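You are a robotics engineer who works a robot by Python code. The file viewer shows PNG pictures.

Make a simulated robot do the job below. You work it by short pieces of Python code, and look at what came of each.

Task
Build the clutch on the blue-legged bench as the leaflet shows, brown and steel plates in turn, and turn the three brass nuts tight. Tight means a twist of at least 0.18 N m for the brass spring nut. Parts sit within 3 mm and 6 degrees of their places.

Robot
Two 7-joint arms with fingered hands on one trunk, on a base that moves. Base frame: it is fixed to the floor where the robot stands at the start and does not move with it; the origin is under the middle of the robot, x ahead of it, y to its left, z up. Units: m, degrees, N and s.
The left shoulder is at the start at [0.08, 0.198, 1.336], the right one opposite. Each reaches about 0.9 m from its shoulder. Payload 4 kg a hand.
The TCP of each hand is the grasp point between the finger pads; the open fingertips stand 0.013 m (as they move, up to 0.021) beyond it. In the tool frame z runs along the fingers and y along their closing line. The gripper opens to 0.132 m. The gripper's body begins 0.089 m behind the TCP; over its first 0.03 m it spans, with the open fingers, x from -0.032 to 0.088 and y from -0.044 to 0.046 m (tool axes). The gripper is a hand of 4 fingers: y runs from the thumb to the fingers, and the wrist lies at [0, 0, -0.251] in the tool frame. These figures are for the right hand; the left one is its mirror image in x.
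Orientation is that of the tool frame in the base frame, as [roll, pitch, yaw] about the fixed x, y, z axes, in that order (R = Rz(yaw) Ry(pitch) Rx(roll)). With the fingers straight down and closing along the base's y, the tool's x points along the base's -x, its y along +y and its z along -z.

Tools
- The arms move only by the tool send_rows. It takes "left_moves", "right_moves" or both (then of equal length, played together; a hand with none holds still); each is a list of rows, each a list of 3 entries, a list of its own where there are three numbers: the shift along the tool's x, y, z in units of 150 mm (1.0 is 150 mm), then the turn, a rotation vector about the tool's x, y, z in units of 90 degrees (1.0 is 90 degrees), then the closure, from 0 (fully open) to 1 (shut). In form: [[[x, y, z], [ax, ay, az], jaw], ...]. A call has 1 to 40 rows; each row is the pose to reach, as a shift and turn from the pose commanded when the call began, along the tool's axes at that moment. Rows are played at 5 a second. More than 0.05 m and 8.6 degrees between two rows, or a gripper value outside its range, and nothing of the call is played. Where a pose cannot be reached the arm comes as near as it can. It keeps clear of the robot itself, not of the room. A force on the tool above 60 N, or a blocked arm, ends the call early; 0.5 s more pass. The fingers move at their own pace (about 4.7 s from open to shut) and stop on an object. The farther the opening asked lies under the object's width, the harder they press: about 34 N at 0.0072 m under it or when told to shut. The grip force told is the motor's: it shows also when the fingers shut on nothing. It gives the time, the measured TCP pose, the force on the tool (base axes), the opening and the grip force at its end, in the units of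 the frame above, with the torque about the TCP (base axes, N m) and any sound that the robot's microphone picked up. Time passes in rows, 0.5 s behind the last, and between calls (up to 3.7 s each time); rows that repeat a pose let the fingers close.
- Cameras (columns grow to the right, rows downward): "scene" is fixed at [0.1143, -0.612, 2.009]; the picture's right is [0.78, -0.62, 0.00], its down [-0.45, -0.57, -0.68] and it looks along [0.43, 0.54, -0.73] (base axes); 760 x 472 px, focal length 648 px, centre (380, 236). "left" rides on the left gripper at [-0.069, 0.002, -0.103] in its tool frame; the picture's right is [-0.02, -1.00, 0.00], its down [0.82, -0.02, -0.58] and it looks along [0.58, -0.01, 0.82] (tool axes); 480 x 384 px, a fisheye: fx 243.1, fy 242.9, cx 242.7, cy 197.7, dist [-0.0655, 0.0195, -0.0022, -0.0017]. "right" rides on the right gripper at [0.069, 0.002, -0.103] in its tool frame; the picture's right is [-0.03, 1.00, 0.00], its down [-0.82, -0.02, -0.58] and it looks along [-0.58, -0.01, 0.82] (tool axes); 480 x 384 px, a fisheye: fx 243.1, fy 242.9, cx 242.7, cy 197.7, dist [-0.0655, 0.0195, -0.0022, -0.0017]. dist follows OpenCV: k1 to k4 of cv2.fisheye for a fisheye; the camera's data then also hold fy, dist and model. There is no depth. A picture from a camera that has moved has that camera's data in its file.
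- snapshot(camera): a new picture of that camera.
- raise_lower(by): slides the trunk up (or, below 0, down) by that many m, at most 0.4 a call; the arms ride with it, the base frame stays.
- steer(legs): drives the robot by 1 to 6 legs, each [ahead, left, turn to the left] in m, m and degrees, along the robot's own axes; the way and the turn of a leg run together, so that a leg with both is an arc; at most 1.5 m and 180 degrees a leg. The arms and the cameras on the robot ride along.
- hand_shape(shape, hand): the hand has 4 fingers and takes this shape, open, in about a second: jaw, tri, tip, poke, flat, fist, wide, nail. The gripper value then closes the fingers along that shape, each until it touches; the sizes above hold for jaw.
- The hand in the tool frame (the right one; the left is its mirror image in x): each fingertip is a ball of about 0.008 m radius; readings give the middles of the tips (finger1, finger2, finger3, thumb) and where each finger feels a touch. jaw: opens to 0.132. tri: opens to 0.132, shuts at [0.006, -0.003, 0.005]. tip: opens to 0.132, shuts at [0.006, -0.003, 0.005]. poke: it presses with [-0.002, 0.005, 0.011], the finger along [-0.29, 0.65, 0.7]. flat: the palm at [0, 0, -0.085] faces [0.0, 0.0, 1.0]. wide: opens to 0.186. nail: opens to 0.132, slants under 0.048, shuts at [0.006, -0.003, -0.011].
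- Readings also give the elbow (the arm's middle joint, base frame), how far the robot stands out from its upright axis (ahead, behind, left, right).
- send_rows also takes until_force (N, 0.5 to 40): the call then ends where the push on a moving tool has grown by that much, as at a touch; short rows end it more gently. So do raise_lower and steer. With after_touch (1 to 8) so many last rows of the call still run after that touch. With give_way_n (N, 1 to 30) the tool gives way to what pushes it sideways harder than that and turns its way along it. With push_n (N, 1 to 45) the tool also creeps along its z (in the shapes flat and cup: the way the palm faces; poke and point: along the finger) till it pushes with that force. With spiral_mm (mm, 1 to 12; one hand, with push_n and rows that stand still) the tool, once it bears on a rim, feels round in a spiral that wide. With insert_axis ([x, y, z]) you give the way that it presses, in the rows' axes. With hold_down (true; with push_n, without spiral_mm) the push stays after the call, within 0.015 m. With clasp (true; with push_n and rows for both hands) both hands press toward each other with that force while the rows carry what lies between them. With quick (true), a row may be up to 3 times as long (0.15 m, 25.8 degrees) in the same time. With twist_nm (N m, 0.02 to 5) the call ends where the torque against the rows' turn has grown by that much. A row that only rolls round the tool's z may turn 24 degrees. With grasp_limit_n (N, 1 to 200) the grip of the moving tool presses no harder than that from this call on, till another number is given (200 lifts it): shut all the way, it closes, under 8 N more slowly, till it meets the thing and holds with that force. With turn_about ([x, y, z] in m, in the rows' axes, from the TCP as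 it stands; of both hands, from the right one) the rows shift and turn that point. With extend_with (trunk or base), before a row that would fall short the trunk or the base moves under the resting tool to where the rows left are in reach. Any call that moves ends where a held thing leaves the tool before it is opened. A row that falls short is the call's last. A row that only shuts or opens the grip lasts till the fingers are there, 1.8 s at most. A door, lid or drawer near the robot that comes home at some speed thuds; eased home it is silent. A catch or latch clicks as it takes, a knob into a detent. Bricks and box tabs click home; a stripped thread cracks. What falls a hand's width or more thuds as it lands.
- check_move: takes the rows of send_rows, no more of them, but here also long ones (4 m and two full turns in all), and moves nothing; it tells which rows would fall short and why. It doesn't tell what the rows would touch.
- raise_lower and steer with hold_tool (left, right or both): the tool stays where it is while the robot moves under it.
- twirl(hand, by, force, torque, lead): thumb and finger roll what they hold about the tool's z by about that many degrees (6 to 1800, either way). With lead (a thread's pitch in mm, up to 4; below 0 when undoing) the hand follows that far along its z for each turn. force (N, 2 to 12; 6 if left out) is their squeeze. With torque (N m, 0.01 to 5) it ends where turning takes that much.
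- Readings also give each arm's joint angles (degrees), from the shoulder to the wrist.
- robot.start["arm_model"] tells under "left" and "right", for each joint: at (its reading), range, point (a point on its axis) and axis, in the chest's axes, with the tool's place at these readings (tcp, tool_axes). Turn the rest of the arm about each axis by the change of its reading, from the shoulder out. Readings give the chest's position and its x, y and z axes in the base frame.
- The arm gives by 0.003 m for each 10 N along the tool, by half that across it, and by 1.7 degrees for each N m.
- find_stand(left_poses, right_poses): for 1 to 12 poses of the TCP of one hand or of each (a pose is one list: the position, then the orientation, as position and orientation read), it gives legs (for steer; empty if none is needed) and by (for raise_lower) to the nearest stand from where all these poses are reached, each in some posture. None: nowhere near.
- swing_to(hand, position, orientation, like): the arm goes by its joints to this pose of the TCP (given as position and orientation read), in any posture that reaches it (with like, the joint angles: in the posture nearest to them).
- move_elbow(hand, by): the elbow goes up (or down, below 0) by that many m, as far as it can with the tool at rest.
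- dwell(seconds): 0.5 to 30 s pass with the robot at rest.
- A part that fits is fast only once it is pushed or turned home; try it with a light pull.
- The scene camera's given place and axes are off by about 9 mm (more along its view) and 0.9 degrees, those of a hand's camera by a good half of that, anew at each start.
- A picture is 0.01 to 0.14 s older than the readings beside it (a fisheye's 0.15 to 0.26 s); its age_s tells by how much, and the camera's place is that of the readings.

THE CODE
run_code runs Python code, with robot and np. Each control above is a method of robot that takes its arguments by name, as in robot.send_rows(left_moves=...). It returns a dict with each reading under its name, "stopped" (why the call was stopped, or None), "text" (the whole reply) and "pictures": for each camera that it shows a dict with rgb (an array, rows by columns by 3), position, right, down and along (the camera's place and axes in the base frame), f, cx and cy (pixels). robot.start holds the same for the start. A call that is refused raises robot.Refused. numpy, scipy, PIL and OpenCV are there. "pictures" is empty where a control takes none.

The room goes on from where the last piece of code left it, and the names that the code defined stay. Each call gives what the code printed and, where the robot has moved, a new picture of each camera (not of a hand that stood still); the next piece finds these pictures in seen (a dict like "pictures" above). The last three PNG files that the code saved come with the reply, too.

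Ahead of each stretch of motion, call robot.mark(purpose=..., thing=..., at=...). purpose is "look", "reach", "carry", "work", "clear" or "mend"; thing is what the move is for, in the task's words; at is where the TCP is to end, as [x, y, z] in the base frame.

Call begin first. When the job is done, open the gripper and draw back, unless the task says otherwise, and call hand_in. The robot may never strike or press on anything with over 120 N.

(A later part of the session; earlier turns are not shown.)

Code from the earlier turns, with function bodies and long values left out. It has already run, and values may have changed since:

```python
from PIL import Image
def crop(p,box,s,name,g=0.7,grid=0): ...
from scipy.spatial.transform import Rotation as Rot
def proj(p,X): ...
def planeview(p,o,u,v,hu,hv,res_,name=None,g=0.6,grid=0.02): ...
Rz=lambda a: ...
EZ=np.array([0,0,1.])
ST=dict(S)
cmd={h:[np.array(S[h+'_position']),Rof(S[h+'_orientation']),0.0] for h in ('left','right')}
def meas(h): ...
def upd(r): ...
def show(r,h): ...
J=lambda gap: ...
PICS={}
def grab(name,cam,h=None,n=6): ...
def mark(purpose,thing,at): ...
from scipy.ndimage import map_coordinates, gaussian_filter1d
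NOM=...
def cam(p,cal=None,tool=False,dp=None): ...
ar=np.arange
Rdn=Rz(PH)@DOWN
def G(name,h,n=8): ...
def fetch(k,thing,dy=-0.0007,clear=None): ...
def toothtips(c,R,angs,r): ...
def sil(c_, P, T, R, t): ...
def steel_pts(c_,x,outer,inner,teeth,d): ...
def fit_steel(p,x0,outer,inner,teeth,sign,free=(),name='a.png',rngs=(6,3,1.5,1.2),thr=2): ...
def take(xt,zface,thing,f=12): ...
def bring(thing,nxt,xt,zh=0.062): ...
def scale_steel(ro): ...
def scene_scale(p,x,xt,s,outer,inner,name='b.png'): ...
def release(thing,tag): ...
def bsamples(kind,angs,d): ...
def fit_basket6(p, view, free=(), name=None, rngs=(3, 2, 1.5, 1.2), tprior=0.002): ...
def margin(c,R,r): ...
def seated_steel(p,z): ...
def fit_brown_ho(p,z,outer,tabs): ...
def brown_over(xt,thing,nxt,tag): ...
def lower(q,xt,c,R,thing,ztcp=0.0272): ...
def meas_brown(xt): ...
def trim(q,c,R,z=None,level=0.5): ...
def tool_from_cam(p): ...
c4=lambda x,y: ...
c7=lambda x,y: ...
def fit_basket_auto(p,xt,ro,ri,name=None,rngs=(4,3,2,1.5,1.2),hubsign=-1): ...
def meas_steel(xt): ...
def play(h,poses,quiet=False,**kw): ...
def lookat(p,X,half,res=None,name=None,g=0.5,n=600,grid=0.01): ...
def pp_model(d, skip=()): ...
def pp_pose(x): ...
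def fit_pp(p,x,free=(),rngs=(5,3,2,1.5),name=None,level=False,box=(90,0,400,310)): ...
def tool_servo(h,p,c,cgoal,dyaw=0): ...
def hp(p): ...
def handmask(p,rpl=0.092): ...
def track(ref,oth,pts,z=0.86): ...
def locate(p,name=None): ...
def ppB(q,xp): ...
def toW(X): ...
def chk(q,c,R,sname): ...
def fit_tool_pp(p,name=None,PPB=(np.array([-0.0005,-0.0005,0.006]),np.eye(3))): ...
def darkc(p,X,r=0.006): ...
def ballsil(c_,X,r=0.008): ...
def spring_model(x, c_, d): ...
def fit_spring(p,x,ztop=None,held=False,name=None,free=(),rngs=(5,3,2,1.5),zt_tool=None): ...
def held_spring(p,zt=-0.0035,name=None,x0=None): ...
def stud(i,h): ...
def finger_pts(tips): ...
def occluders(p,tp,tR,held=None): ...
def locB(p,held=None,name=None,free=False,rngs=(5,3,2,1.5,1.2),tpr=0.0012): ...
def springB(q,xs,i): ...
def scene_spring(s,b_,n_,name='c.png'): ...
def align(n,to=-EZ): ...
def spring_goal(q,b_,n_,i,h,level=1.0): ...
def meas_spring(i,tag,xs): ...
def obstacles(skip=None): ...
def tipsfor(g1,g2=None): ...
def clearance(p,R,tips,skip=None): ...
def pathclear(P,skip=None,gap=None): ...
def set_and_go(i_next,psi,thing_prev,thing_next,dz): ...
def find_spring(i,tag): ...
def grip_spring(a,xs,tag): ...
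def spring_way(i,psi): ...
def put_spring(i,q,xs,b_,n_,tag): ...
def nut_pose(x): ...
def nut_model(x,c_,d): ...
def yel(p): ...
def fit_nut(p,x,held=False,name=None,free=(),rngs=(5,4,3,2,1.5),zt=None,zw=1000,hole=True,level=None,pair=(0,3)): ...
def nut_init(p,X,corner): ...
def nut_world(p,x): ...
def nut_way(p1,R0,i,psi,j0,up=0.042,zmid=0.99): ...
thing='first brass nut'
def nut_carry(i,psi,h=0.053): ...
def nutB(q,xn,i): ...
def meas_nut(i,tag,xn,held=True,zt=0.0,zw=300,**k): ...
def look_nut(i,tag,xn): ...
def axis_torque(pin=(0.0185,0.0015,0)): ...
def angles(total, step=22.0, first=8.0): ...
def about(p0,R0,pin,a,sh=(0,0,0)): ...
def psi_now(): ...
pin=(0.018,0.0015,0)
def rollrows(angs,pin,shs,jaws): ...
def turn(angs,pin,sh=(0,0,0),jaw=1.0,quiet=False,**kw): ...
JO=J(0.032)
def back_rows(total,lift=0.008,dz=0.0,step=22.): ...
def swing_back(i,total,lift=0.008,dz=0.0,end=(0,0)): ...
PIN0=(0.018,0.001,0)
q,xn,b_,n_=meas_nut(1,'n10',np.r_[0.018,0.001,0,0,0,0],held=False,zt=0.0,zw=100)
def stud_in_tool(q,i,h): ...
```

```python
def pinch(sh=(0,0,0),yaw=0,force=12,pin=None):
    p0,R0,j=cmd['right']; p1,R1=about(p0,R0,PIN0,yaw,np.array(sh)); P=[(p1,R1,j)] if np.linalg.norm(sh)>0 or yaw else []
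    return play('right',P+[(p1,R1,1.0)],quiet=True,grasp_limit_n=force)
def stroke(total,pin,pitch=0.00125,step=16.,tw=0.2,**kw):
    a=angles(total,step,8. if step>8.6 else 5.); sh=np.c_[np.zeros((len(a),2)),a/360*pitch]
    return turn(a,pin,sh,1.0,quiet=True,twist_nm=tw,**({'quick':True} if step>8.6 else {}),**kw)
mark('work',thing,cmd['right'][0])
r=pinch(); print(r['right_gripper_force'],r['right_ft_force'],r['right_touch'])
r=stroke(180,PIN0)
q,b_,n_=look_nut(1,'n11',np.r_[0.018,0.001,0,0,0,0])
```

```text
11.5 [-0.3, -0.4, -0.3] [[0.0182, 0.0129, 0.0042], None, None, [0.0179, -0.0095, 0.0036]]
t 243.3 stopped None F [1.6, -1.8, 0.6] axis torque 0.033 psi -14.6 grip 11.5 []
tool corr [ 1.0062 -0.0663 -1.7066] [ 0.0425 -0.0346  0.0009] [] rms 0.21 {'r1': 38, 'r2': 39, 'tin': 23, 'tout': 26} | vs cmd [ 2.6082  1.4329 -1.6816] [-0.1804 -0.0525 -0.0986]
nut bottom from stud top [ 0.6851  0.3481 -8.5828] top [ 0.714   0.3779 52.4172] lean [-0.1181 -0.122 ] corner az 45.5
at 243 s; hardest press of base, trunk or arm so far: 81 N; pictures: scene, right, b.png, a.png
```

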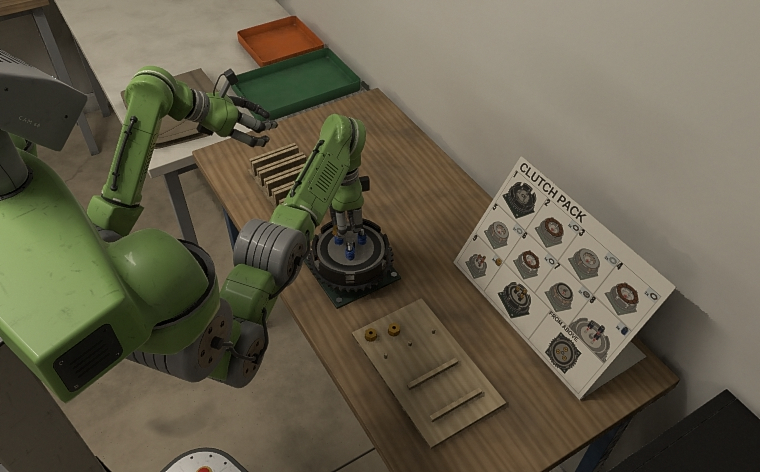

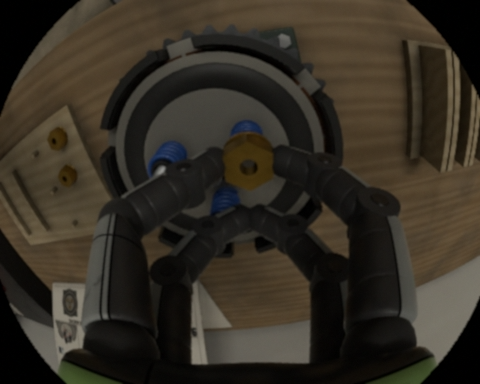

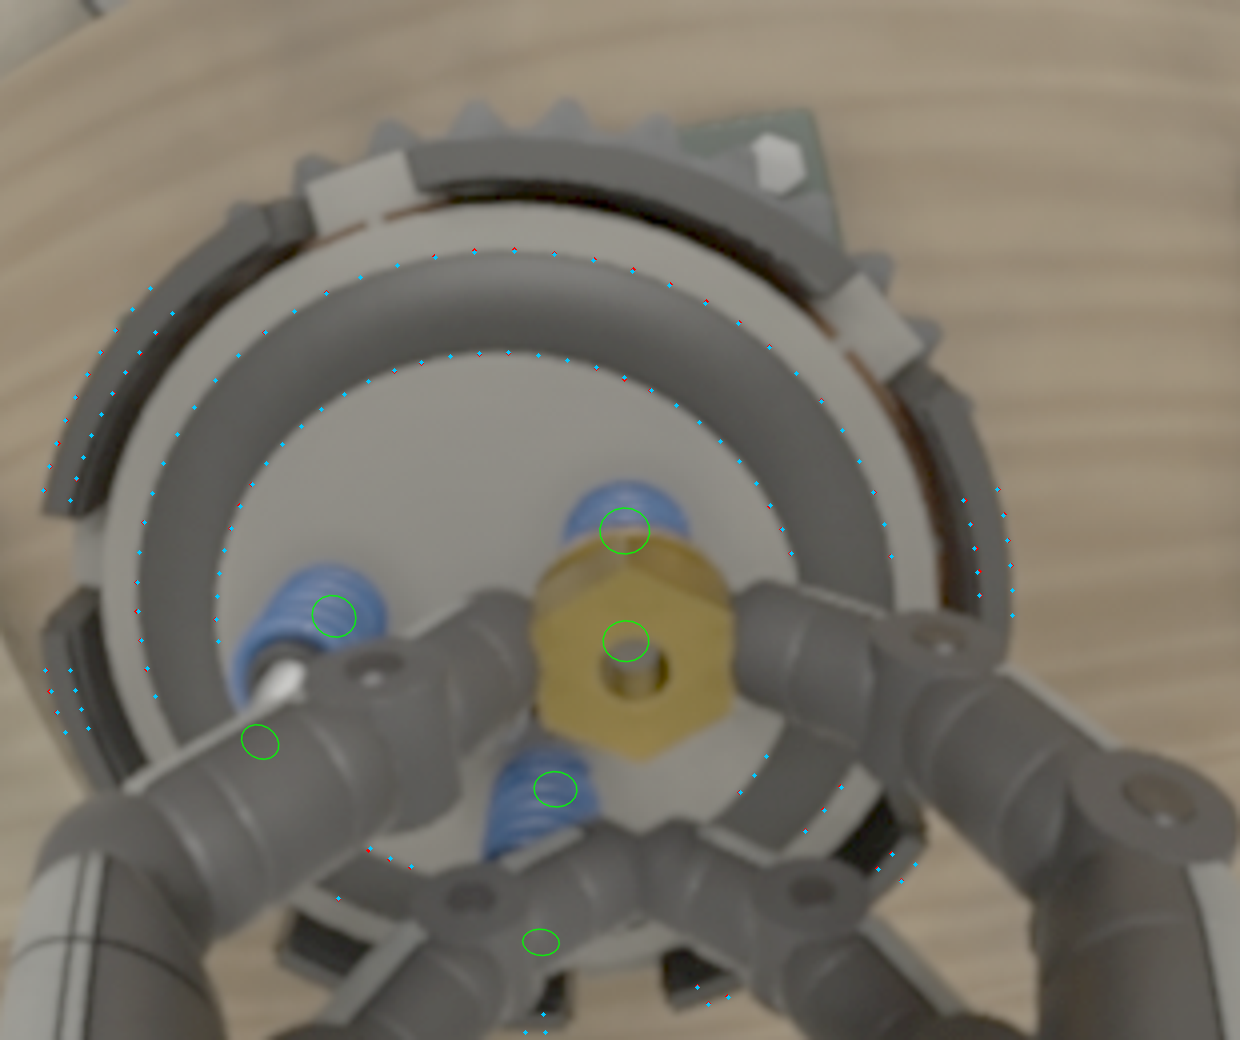

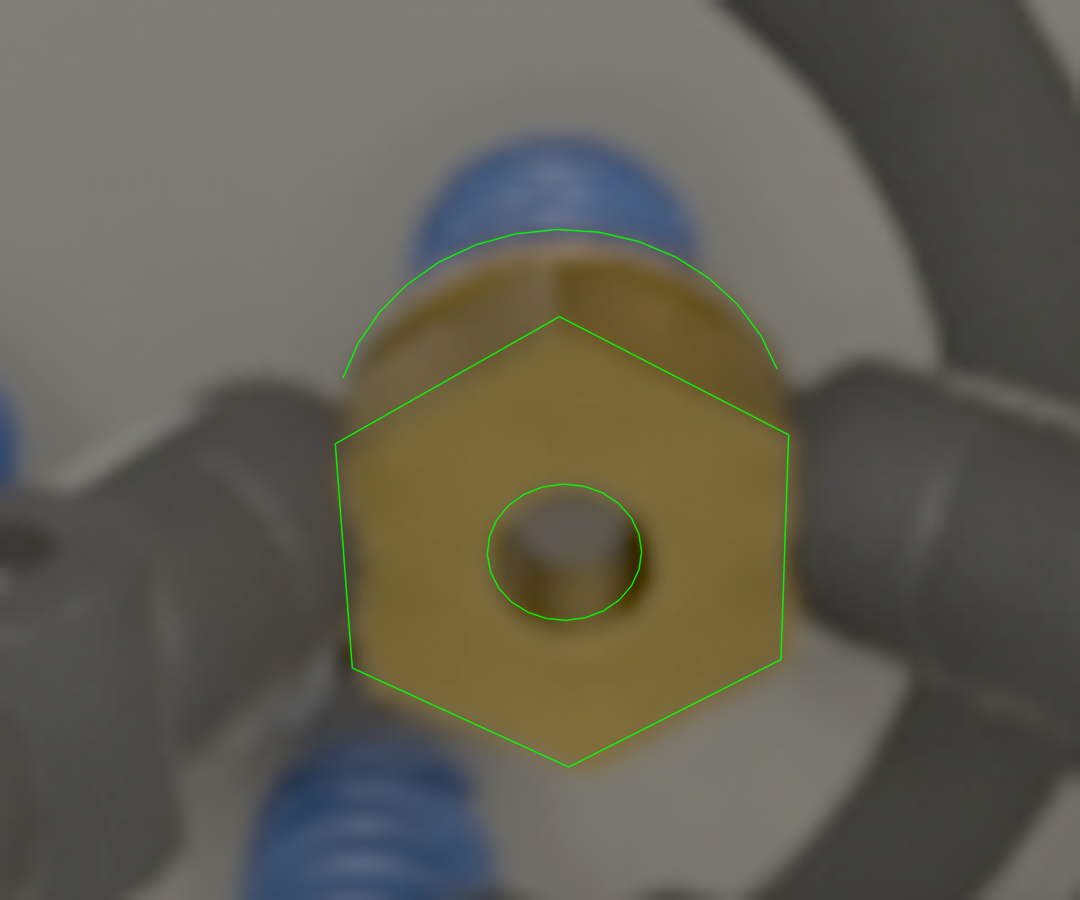

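```python
def hole_view(p,x,name=None,g=0.55):
    c,R=nut_pose(x); c_=cam(p,tool=True); v=c_['position']-c; v[2]=0; v/=np.linalg.norm(v)
    return planeview(c_,c,np.cross(EZ,v),v,0.007,0.007,0.00004,name,g,0.001)
def nut_depth(p,x):
    # the far edge of the stud's flat top (r 2.8) as seen in the hole
    c,R=nut_pose(x); c_=cam(p,tool=True); v=c_['position']-c; tn=np.hypot(*v[:2])/-v[2]; v[2]=0; v/=np.linalg.norm(v); u=np.cross(EZ,v)
    t=np.linspace(-0.0065,0.0065,261); g=p['f32'][...,2]; pr=np.mean([map_coordinates(g,proj(c_,c+np.outer(t,-v)+u*w)[:,::-1].T,order=3) for w in(-0.0006,0,0.0006)],0)
    d=gaussian_filter1d(pr,6,order=1); m=(t>-0.0025)&(t<0.003); e=t[m][d[m].argmin()]; return (0.0028-e)/tn
def remeasure(i,tag,zt=0.0):
    q,xn,b_,n_=meas_nut(i,tag,np.r_[0.018,0.001,zt,0,0,0],held=False,zt=zt,zw=1000); print('nut top over stud tip %.1f'%(nut_depth(q,xn)*1e3),'axis in tool',stud_in_tool(q,i,0.047)*1e3); return q,xn
r=swing_back(1,180,dz=-0.0003)
q,xn=remeasure(1,'n12')
ims=[]
for k in('Rn8','Rn10','Rn12'):
    x=fit_nut(PICS[k],np.r_[0.018,0.001,0,0,0,0],zt=0.0); print(k,nut_depth(PICS[k],x)); ims.append(hole_view(PICS[k],x))
Image.fromarray(np.hstack(ims)).save('c.png')
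```

```text
clear (np.float64(3.2), 'stud0')
t 247.8 stopped None F [-0.4, 0.4, 0.2] axis torque -0.013 psi 165.3 grip 0.0 []
nut top in tool [19.2737  1.2683 -1.8521] rot [-0.0007  0.069   0.6377] {} rms 0.50 {'bot': 12, 'hole': 20, 'in': 14, 'sil': 23}
tool corr [-0.4484  0.1813 -1.5883] [0.0056 0.0918 0.002 ] [] rms 0.20 {'r1': 45, 'r2': 44, 'tin': 45, 'tout': 39} | vs cmd [ 1.6086  1.2978 -0.4889] [-0.0315 -0.001   0.102 ]
nut bottom from stud top [ 0.8867 -0.4608 -5.1985] top [ 0.9164 -0.4609 55.8015] lean [-0.1219  0.0005] corner az 46.4
nut top over stud tip 5.7 axis in tool [18.3007  1.043   6.9525]
nut top in tool [18.4323  1.9624 -0.461 ] rot [ 0.2031 -0.3169 -1.9555] {} rms 0.48 {'bot': 12, 'hole': 24, 'in': 14, 'sil': 12}
Rn8 0.006180268675819842
nut top in tool [18.2733  1.0383 -0.6081] rot [ 0.1067  0.0751 -0.4231] {} rms 0.41 {'bot': 12, 'hole': 24, 'in': 14, 'sil': 18}
Rn10 0.00557703423144988
nut top in tool [19.2737  1.2683 -1.8521] rot [-0.0007  0.069   0.6377] {} rms 0.50 {'bot': 12, 'hole': 20, 'in': 14, 'sil': 23}
Rn12 0.005711998550802248
at 248 s; hardest press of base, trunk or arm so far: 81 N; pictures: scene, right, a.png, b.png, c.png
```

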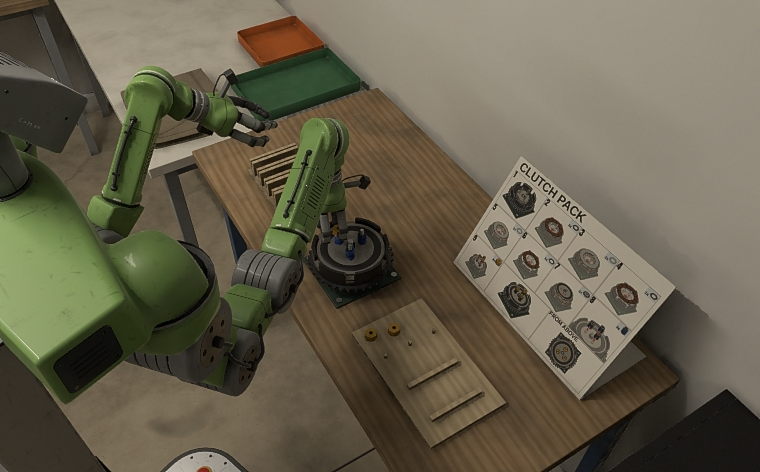

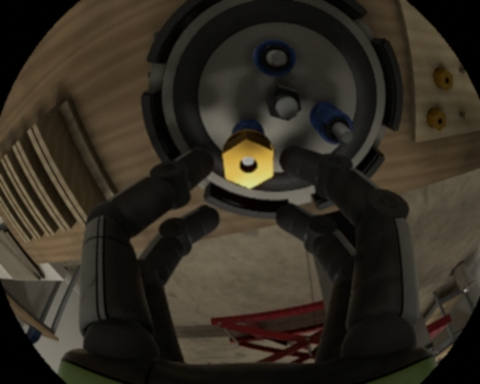

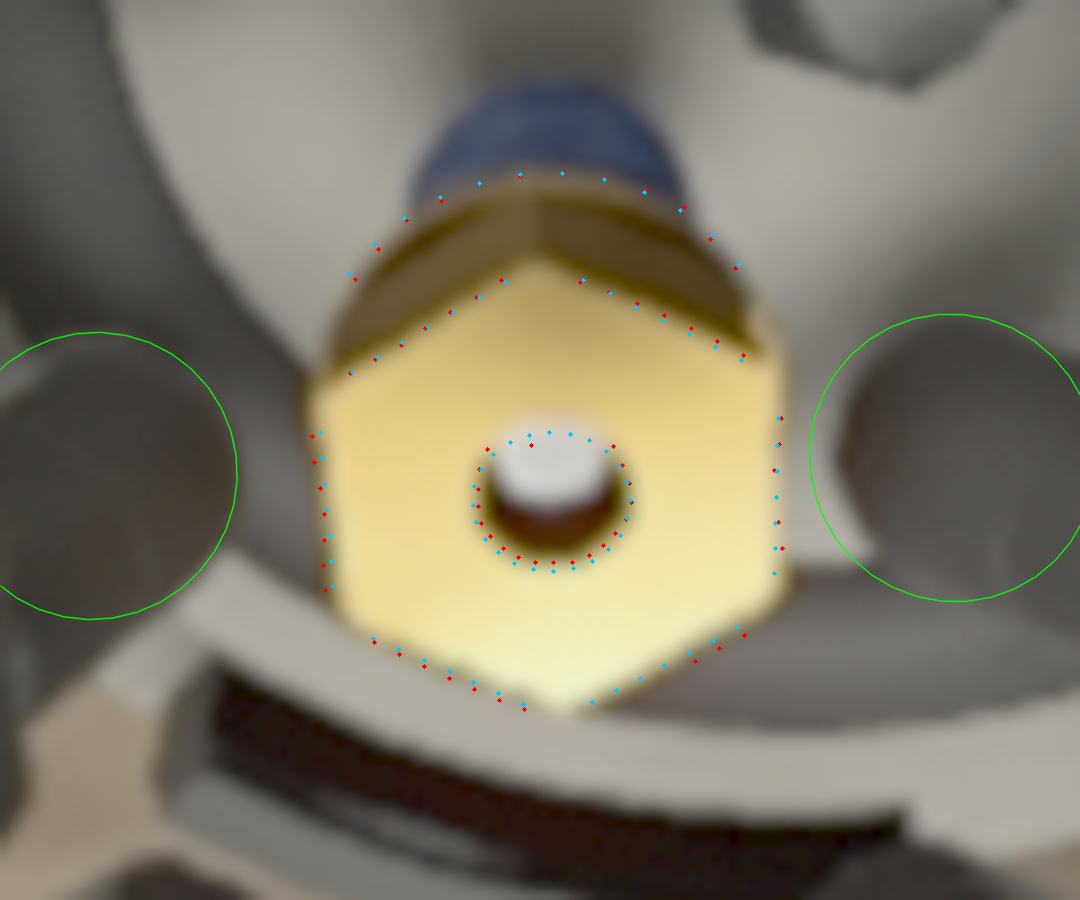

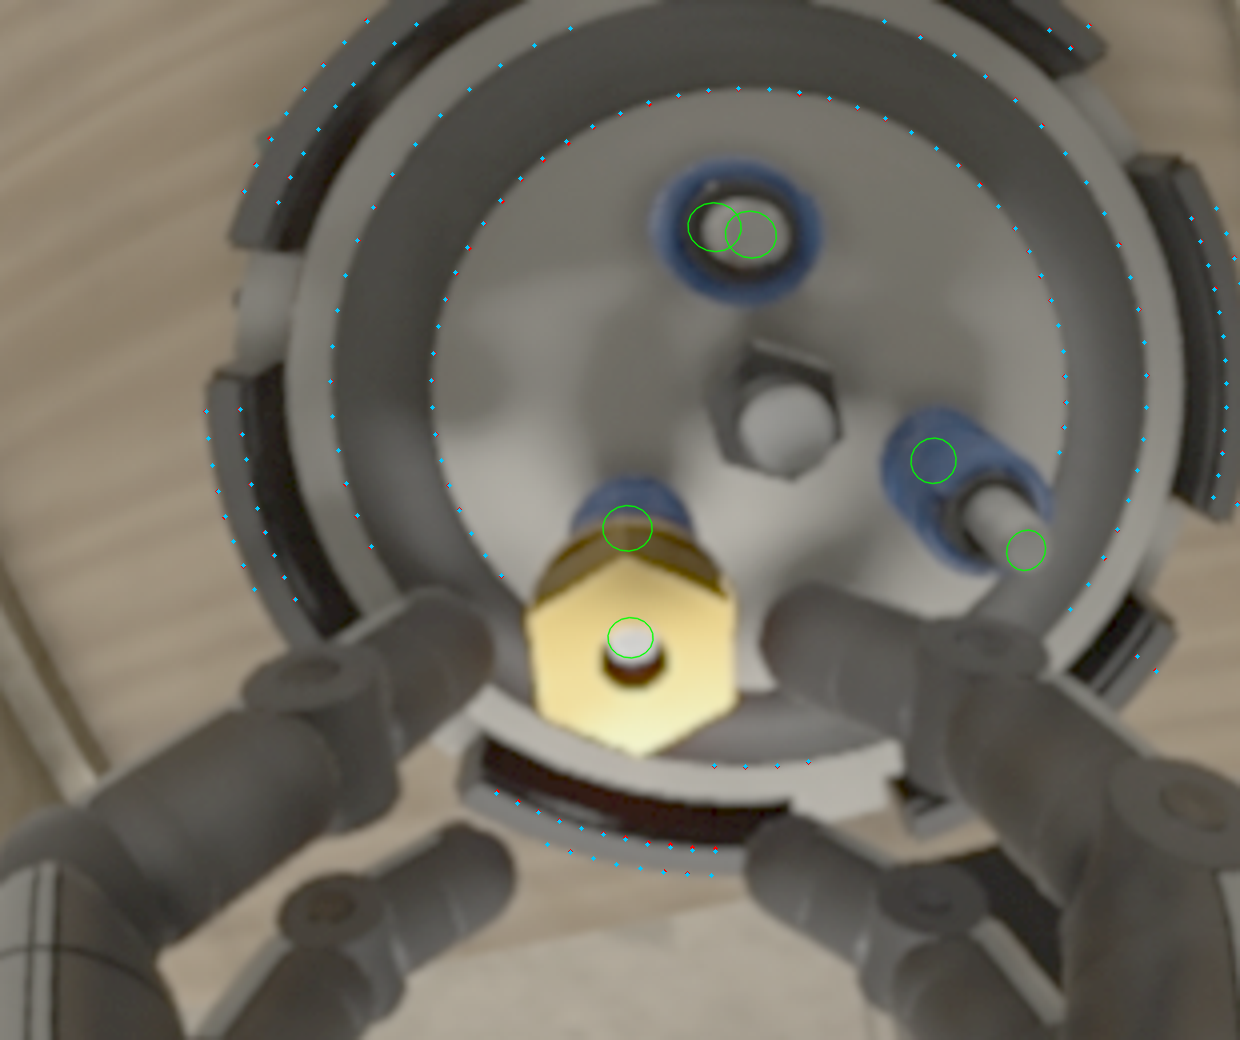

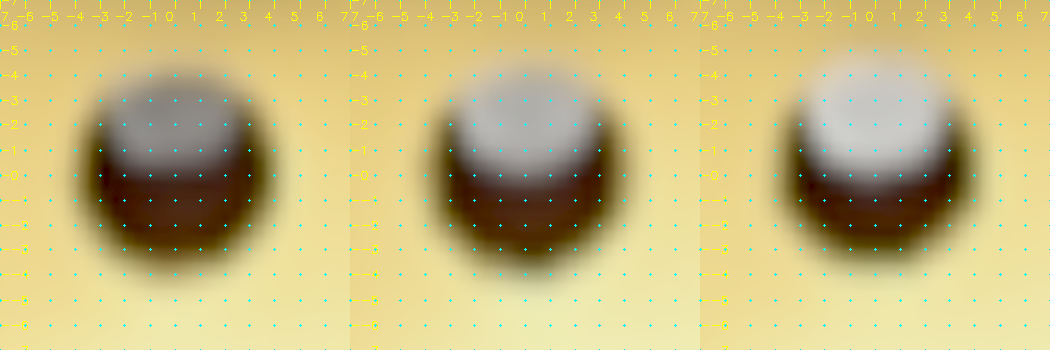

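```python
def nut_depth(p,x):
    c,R=nut_pose(x); c_=cam(p,tool=True); v=c_['position']-c; tn=np.hypot(*v[:2])/-v[2]; v[2]=0; v/=np.linalg.norm(v); u=np.cross(EZ,v)
    t=np.linspace(-0.0065,0.0065,261); pf=lambda g:gaussian_filter1d(np.mean([map_coordinates(g,proj(c_,c+np.outer(t,-v)+u*w)[:,::-1].T,order=3) for w in(-0.0006,0,0.0006)],0),6,order=1)
    d=pf(p['f32'][...,2]); m=(t>-0.0025)&(t<0.003); e=t[m][d[m].argmin()]; d=pf(p['f32'][...,0]); m=t>0.0028; f=t[m][d[m].argmax()]; return (f-e-0.0012)/tn
def quiet(f,*a,**k):
    import io,contextlib
    with contextlib.redirect_stdout(io.StringIO()): return f(*a,**k)
def state(i,tag,zt=0.0):
    q,xn,b_,n_=quiet(meas_nut,i,tag,np.r_[0.018,0.001,zt,0,0,0],held=False,zt=zt,zw=1000); ax=stud_in_tool(q,i,0.047)
    print(tag,'depth %.1f'%(nut_depth(q,xn)*1e3),'axis',ax*1e3,'nut',xn[:3]*1e3,'yaw %.1f'%np.degrees(xn[5])); return q,xn,ax
for k in('Rn8','Rn10','Rn12'): print(k,nut_depth(PICS[k],quiet(fit_nut,PICS[k],np.r_[0.018,0.001,0,0,0,0],zt=0.0)))
TURNED={1:360.}
for k in range(3):
    pinch(force=8); ps=psi_now(); r=stroke(180,PIN0,tw=0.15); TURNED[1]+=(ps-psi_now())%360
    if r['stopped']: break
    swing_back(1,180+np.clip(np.degrees(xn[5]),-3,3)*0.5); q,xn,ax=state(1,'n13%d'%k)
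    if np.linalg.norm(ax[:2]-PIN0[:2])>0.0015 or abs(xn[5])>0.1: break
print(TURNED)
```

```text
Rn8 0.005697435185521416
Rn10 0.005480878468838674
Rn12 0.004840676737968008
t 252.7 stopped None F [3.1, 0.0, 2.3] axis torque -0.006 psi -14.6 grip 8.0 []
clear (np.float64(2.9), 'stud0')
t 257.1 stopped None F [-0.6, 1.2, 0.0] axis torque -0.035 psi 165.7 grip 0.0 []
n130 depth 3.9 axis [18.2175  0.8031  5.5071] nut [19.1942  0.7788 -2.0554] yaw -0.6
t 262.2 stopped None F [3.3, 0.8, 1.6] axis torque 0.018 psi -14.3 grip 7.6 []
clear (np.float64(2.3), 'stud0')
t 266.4 stopped None F [0.4, -0.5, 0.5] axis torque -0.015 psi 165.3 grip 0.0 []
n131 depth 3.4 axis [18.1624  2.2466  5.2388] nut [19.4614  2.2041 -3.2381] yaw 3.1
t 271.4 stopped None F [1.6, 1.7, 1.0] axis torque 0.020 psi -14.7 grip 8.4 []
clear (np.float64(1.8), 'stud0')
t 275.6 stopped None F [-0.1, -0.1, -0.8] axis torque -0.018 psi 166.8 grip 0.1 []
n132 depth 3.4 axis [18.5797  1.1498  6.0798] nut [19.6863  1.3941 -1.2008] yaw 2.6
{1: np.float64(900.0)}
at 276 s; hardest press of base, trunk or arm so far: 81 N; pictures: scene, a.png, b.png
```

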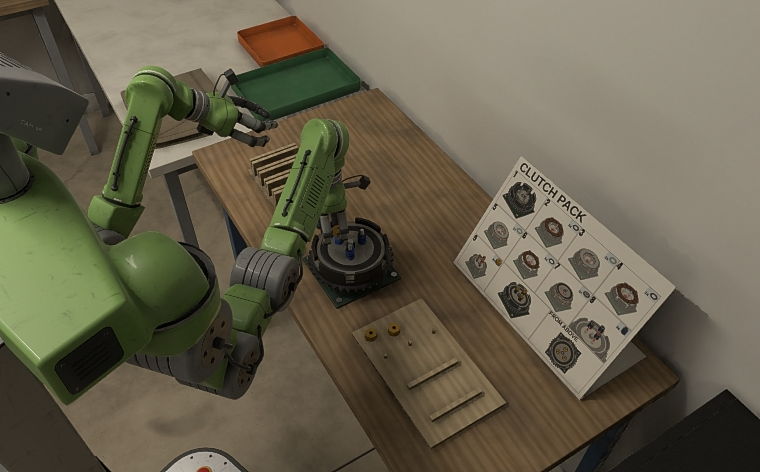

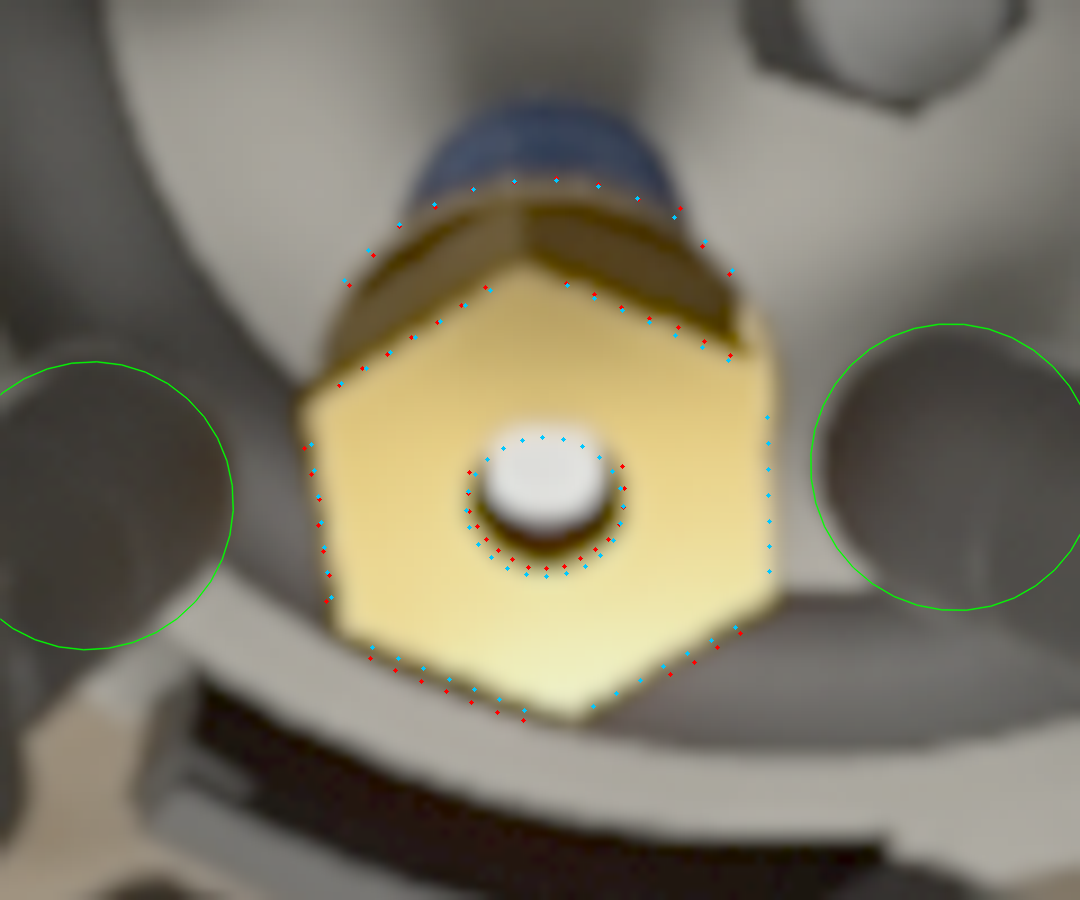

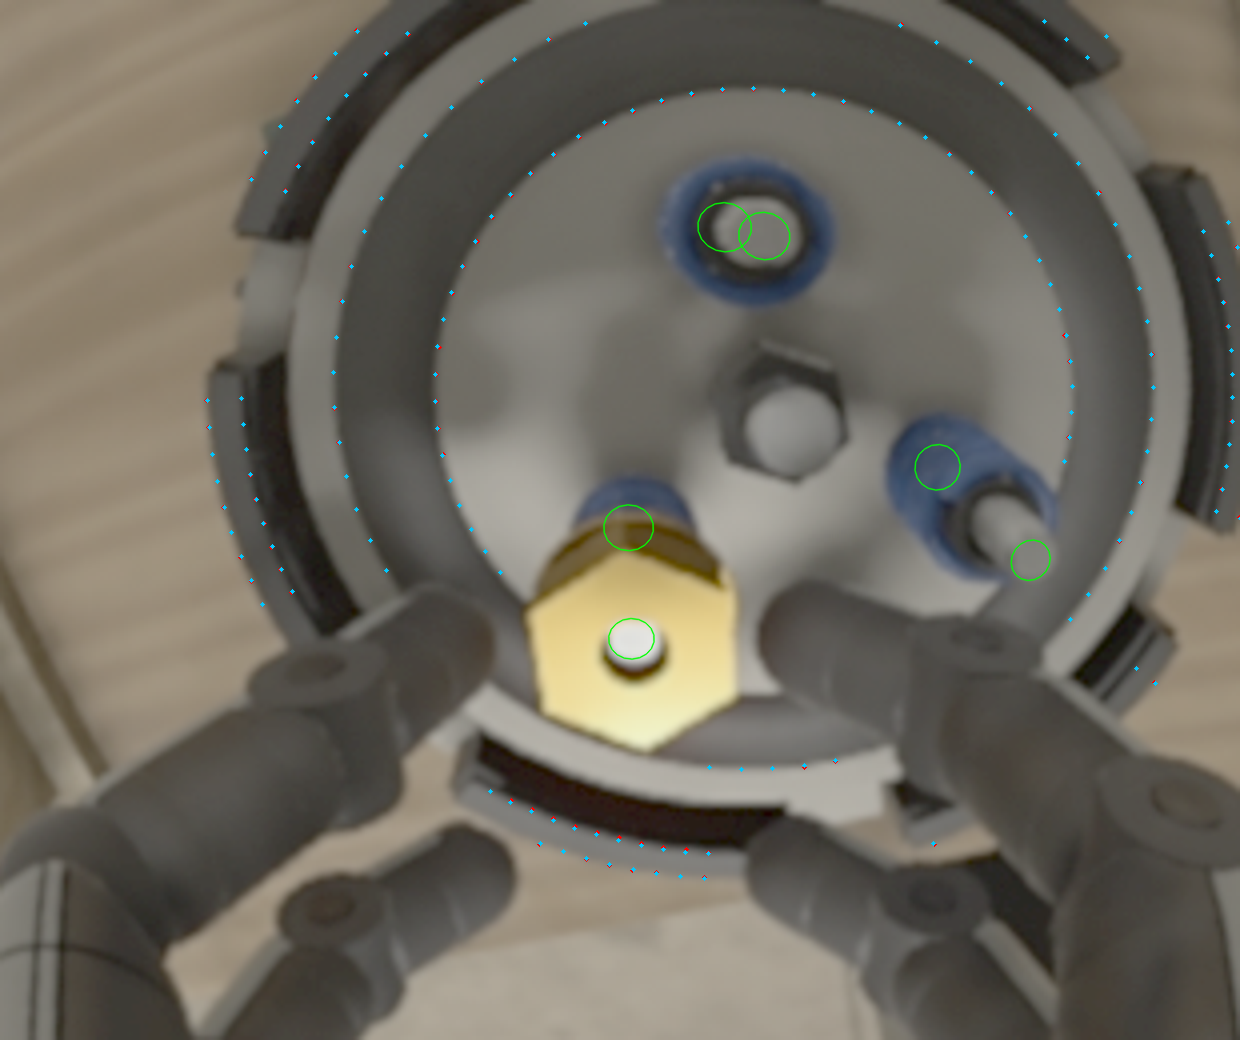

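```python
def pose_at(i,psi,h,pin=PIN0): R=Rz(psi)@Rdn; return stud(i,h)-R@np.array(pin),R
for h in(0.051,0.049,0.047):
    print(h,[(ps,float(min(clearance(*pose_at(1,ps,h),tipsfor(max(g,0.017),g),['stud1','sp1'])[0] for g in(-0.004,0.008,0.02,0.032)))) for ps in(-15,-5,0,5,10,15)])
p0,R0,_=cmd['right']
print(robot.check_move(right_moves=rollrows([-8,-16,-20],PIN0,np.zeros((3,3)),[JO]*3))['text'], ST['right_joint angles'])
s=grab('sn13','scene','right',12); crop(s,(315,195,385,265),14,'c.png',0.55)
```

```text
0.051 [(-15, 2.1), (-5, -1.1), (0, -3.1), (5, -5.0), (10, -4.8), (15, -3.6)]
0.049 [(-15, 0.8), (-5, -1.2), (0, -3.3), (5, -5.6), (10, -6.4), (15, -4.9)]
0.047 [(-15, -1.0), (-5, -1.9), (0, -3.5), (5, -6.1), (10, -7.2), (15, -6.6)]
every row is in reach
right fingertips at the last pose, as now bent (base frame): [[0.667, 0.186, 0.966], [0.631, 0.186, 0.967], [0.631, 0.234, 0.967], [0.667, 0.234, 0.967]] [-21.9, 20.4, 55.4, 35.1, 57.1, -143.9, -158.8]
at 276 s; hardest press of base, trunk or arm so far: 81 N; pictures: scene, c.png
```

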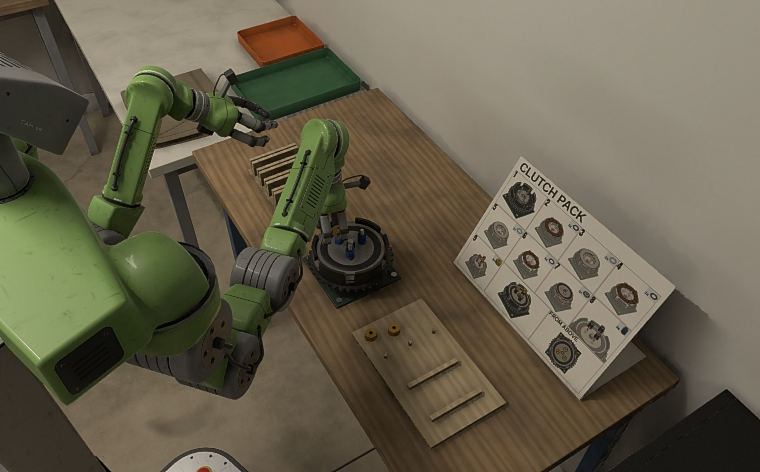

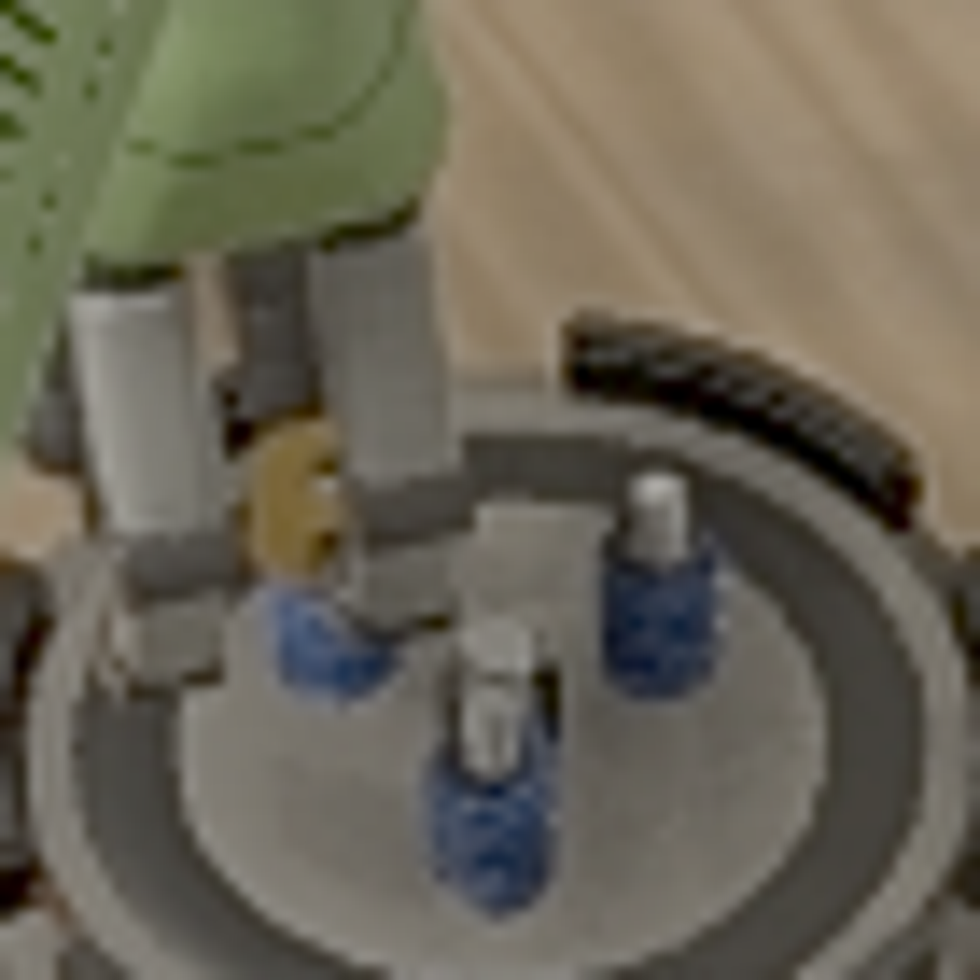

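```python
JO=J(0.034)
def swing_back(i,total,lift=0.0,dz=0.0,end=(0,0),minc=0.8):
    p0,R0,_=cmd['right']
    if lift: a,sh=back_rows(total,lift,dz)
    else: a=-angles(total,22,8.); sh=np.c_[np.zeros((len(a),2)),a/a[-1]*dz]
    sh[:,:2]+=np.outer(a/a[-1],end)
    t=np.linspace(-1,len(a)-1,60); f=lambda v:np.interp(t,ar(-1,len(a)),np.r_[0,v]); sk=['stud%d'%i,'sp%d'%i,'nut%d'%i]
    cl=min([pathclear([(*about(p0,R0,PIN0,aa,(0,0,zz)),JO) for aa,zz in zip(f(a),f(sh[:,2]))],sk)]+[clearance(p0,R0,tipsfor(max(g,0.017),g),sk) for g in(0,0.01,0.02)]); print('clear',cl); assert cl[0]>minc
    play('right',[(p0,R0,JO)],quiet=True)
    return turn(a,PIN0,sh,JO,quiet=True,quick=True)
print([(ps,clearance(*pose_at(1,ps,0.047),tipsfor(0.034),['stud1','sp1'])) for ps in(35,47,60,75,167,180)])
for k in range(3):
    pinch(sh=(0.0003,0,0.002) if k==0 else (0,0,0),force=8); ps=psi_now(); r=stroke(122,PIN0,tw=0.15,step=14,pitch=0.001); TURNED[1]+=(ps-psi_now())%360
    if r['stopped']: break
    swing_back(1,122+np.clip(np.degrees(xn[5]),-4,4)*0.7); q,xn,ax=state(1,'n14%d'%k,-0.001)
    if np.linalg.norm(ax[:2]-PIN0[:2])>0.0017 or abs(xn[5])>0.12: break
print(TURNED)
```

```text
[(35, (np.float64(5.5), 'stud0')), (47, (np.float64(5.2), 'stud0')), (60, (np.float64(2.5), 'stud0')), (75, (np.float64(6.3), 'stud0')), (167, (np.float64(6.4), 'stud2')), (180, (np.float64(3.9), 'stud2'))]
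t 280.3 stopped None F [-0.2, -0.4, -0.1] axis torque 0.046 psi 44.8 grip 8.2 []
clear (np.float64(5.3), 'stud0')
t 283.6 stopped None F [0.3, 0.2, 0.3] axis torque 0.005 psi 168.7 grip 0.1 []
n140 depth 2.8 axis [17.7283  0.9666  0.3858] nut [19.0465  0.9522 -6.2077] yaw 1.4
t 287.9 stopped None F [0.4, 0.9, 0.9] axis torque 0.029 psi 46.7 grip 8.1 []
clear (np.float64(5.0), 'stud0')
t 291.1 stopped None F [-0.6, -0.1, 0.8] axis torque 0.005 psi 169.7 grip 0.1 []
n141 depth 2.1 axis [19.8976 -0.6214  0.9006] nut [19.8495  0.6169 -5.6292] yaw 3.4
{1: np.float64(1143.9997298173319)}
at 291 s; hardest press of base, trunk or arm so far: 81 N; pictures: scene, right, a.png, b.png
```

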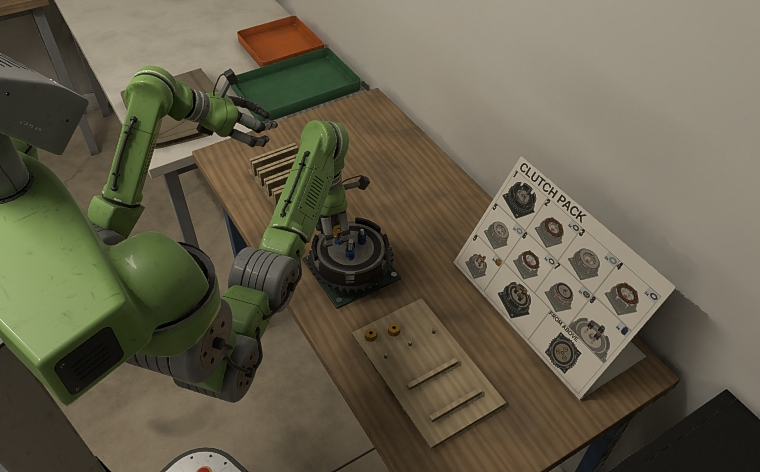

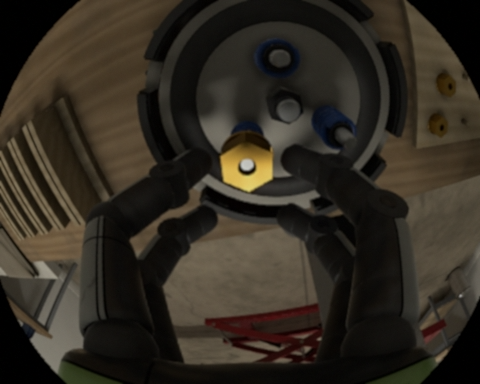

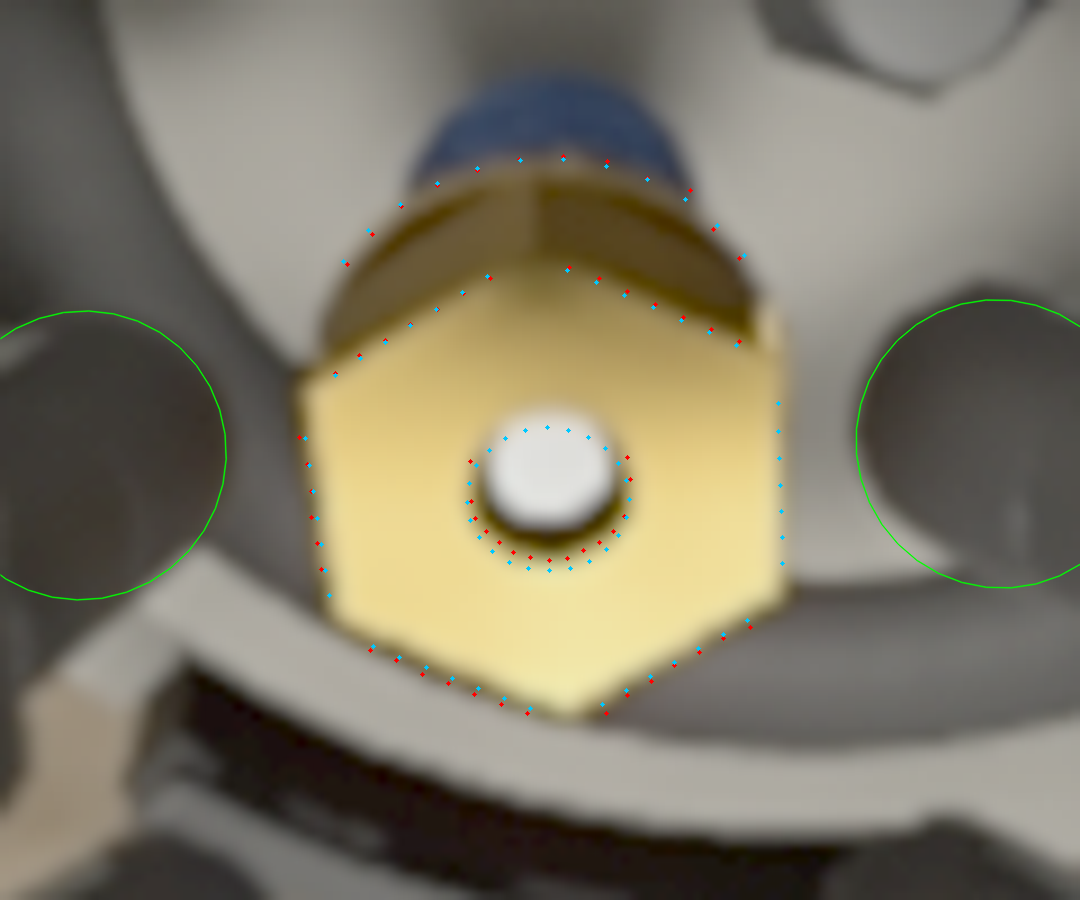

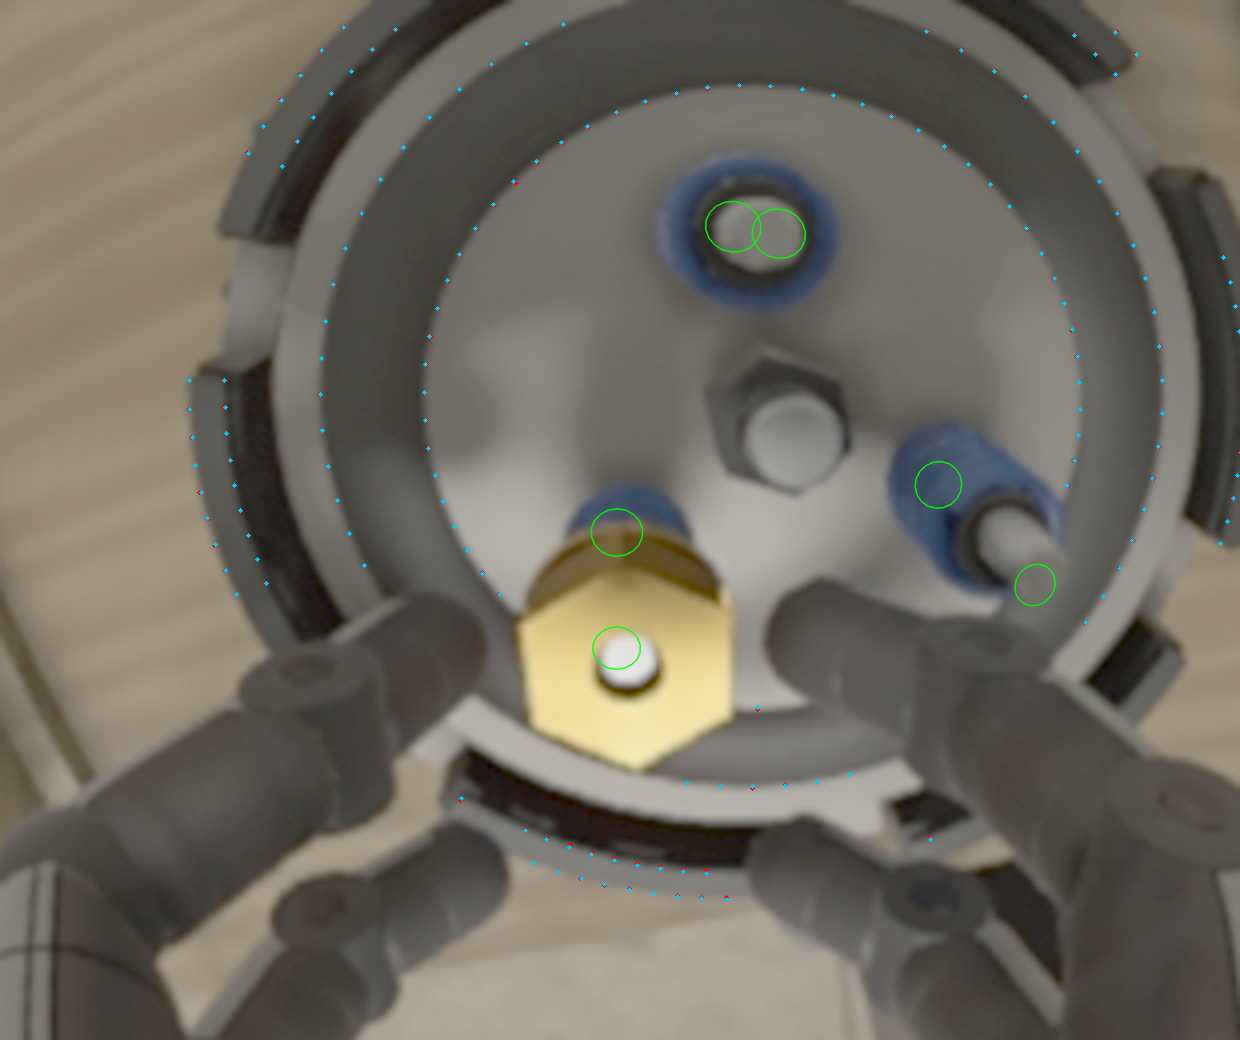

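```python
_G=G
def G(name,h,n=8):
    p=_G(name,h,n); t,R=NOM[h]; M=np.c_[p['right'],p['down'],p['along']]@R.T; tR=Rot.from_matrix(M).as_matrix(); tp=np.array(p['position'])-tR@t
    p['dread']=((tp-p['tp'])*1e3,Rot.from_matrix(tR@p['tR'].T).as_rotvec(degrees=True)); p['tp'],p['tR']=tp,tR; return p
def state(i,tag,zt=0.0):
    q,xn,b_,n_=quiet(meas_nut,i,tag,np.r_[0.018,0.001,zt,0,0,0],held=False,zt=zt,zw=300); ax=stud_in_tool(q,i,0.047); o=cam(q,tool=True)['position']
    X=o+(xn[:3]-o)*(ax[0]-o[0])/(xn[0]-o[0])
    print(tag,'depth %.1f'%(nut_depth(q,xn)*1e3),'axis',ax*1e3,'nut',xn[:3]*1e3,'top by ray %.1f'%(47+(ax[2]-X[2])*1e3),'yaw %.1f'%np.degrees(xn[5])); return q,xn,ax
q,xn,ax=state(1,'n141',-0.003); print(q['dread'])
rr=robot.snapshot(camera='right'); print(rr['text'][:600], list(rr))
```

```text
n141 depth 2.1 axis [19.733  -0.6701  0.9483] nut [20.2521  0.6284 -6.6866] top by ray 53.7 yaw 3.3
(array([ 1.9462, -0.1453,  0.4114]), array([ 0.1157,  0.0756, -0.1392]))
taken ['stopped', 'text', 'taken', 'pictures']
at 291 s; hardest press of base, trunk or arm so far: 81 N; pictures: a.png, b.png
```

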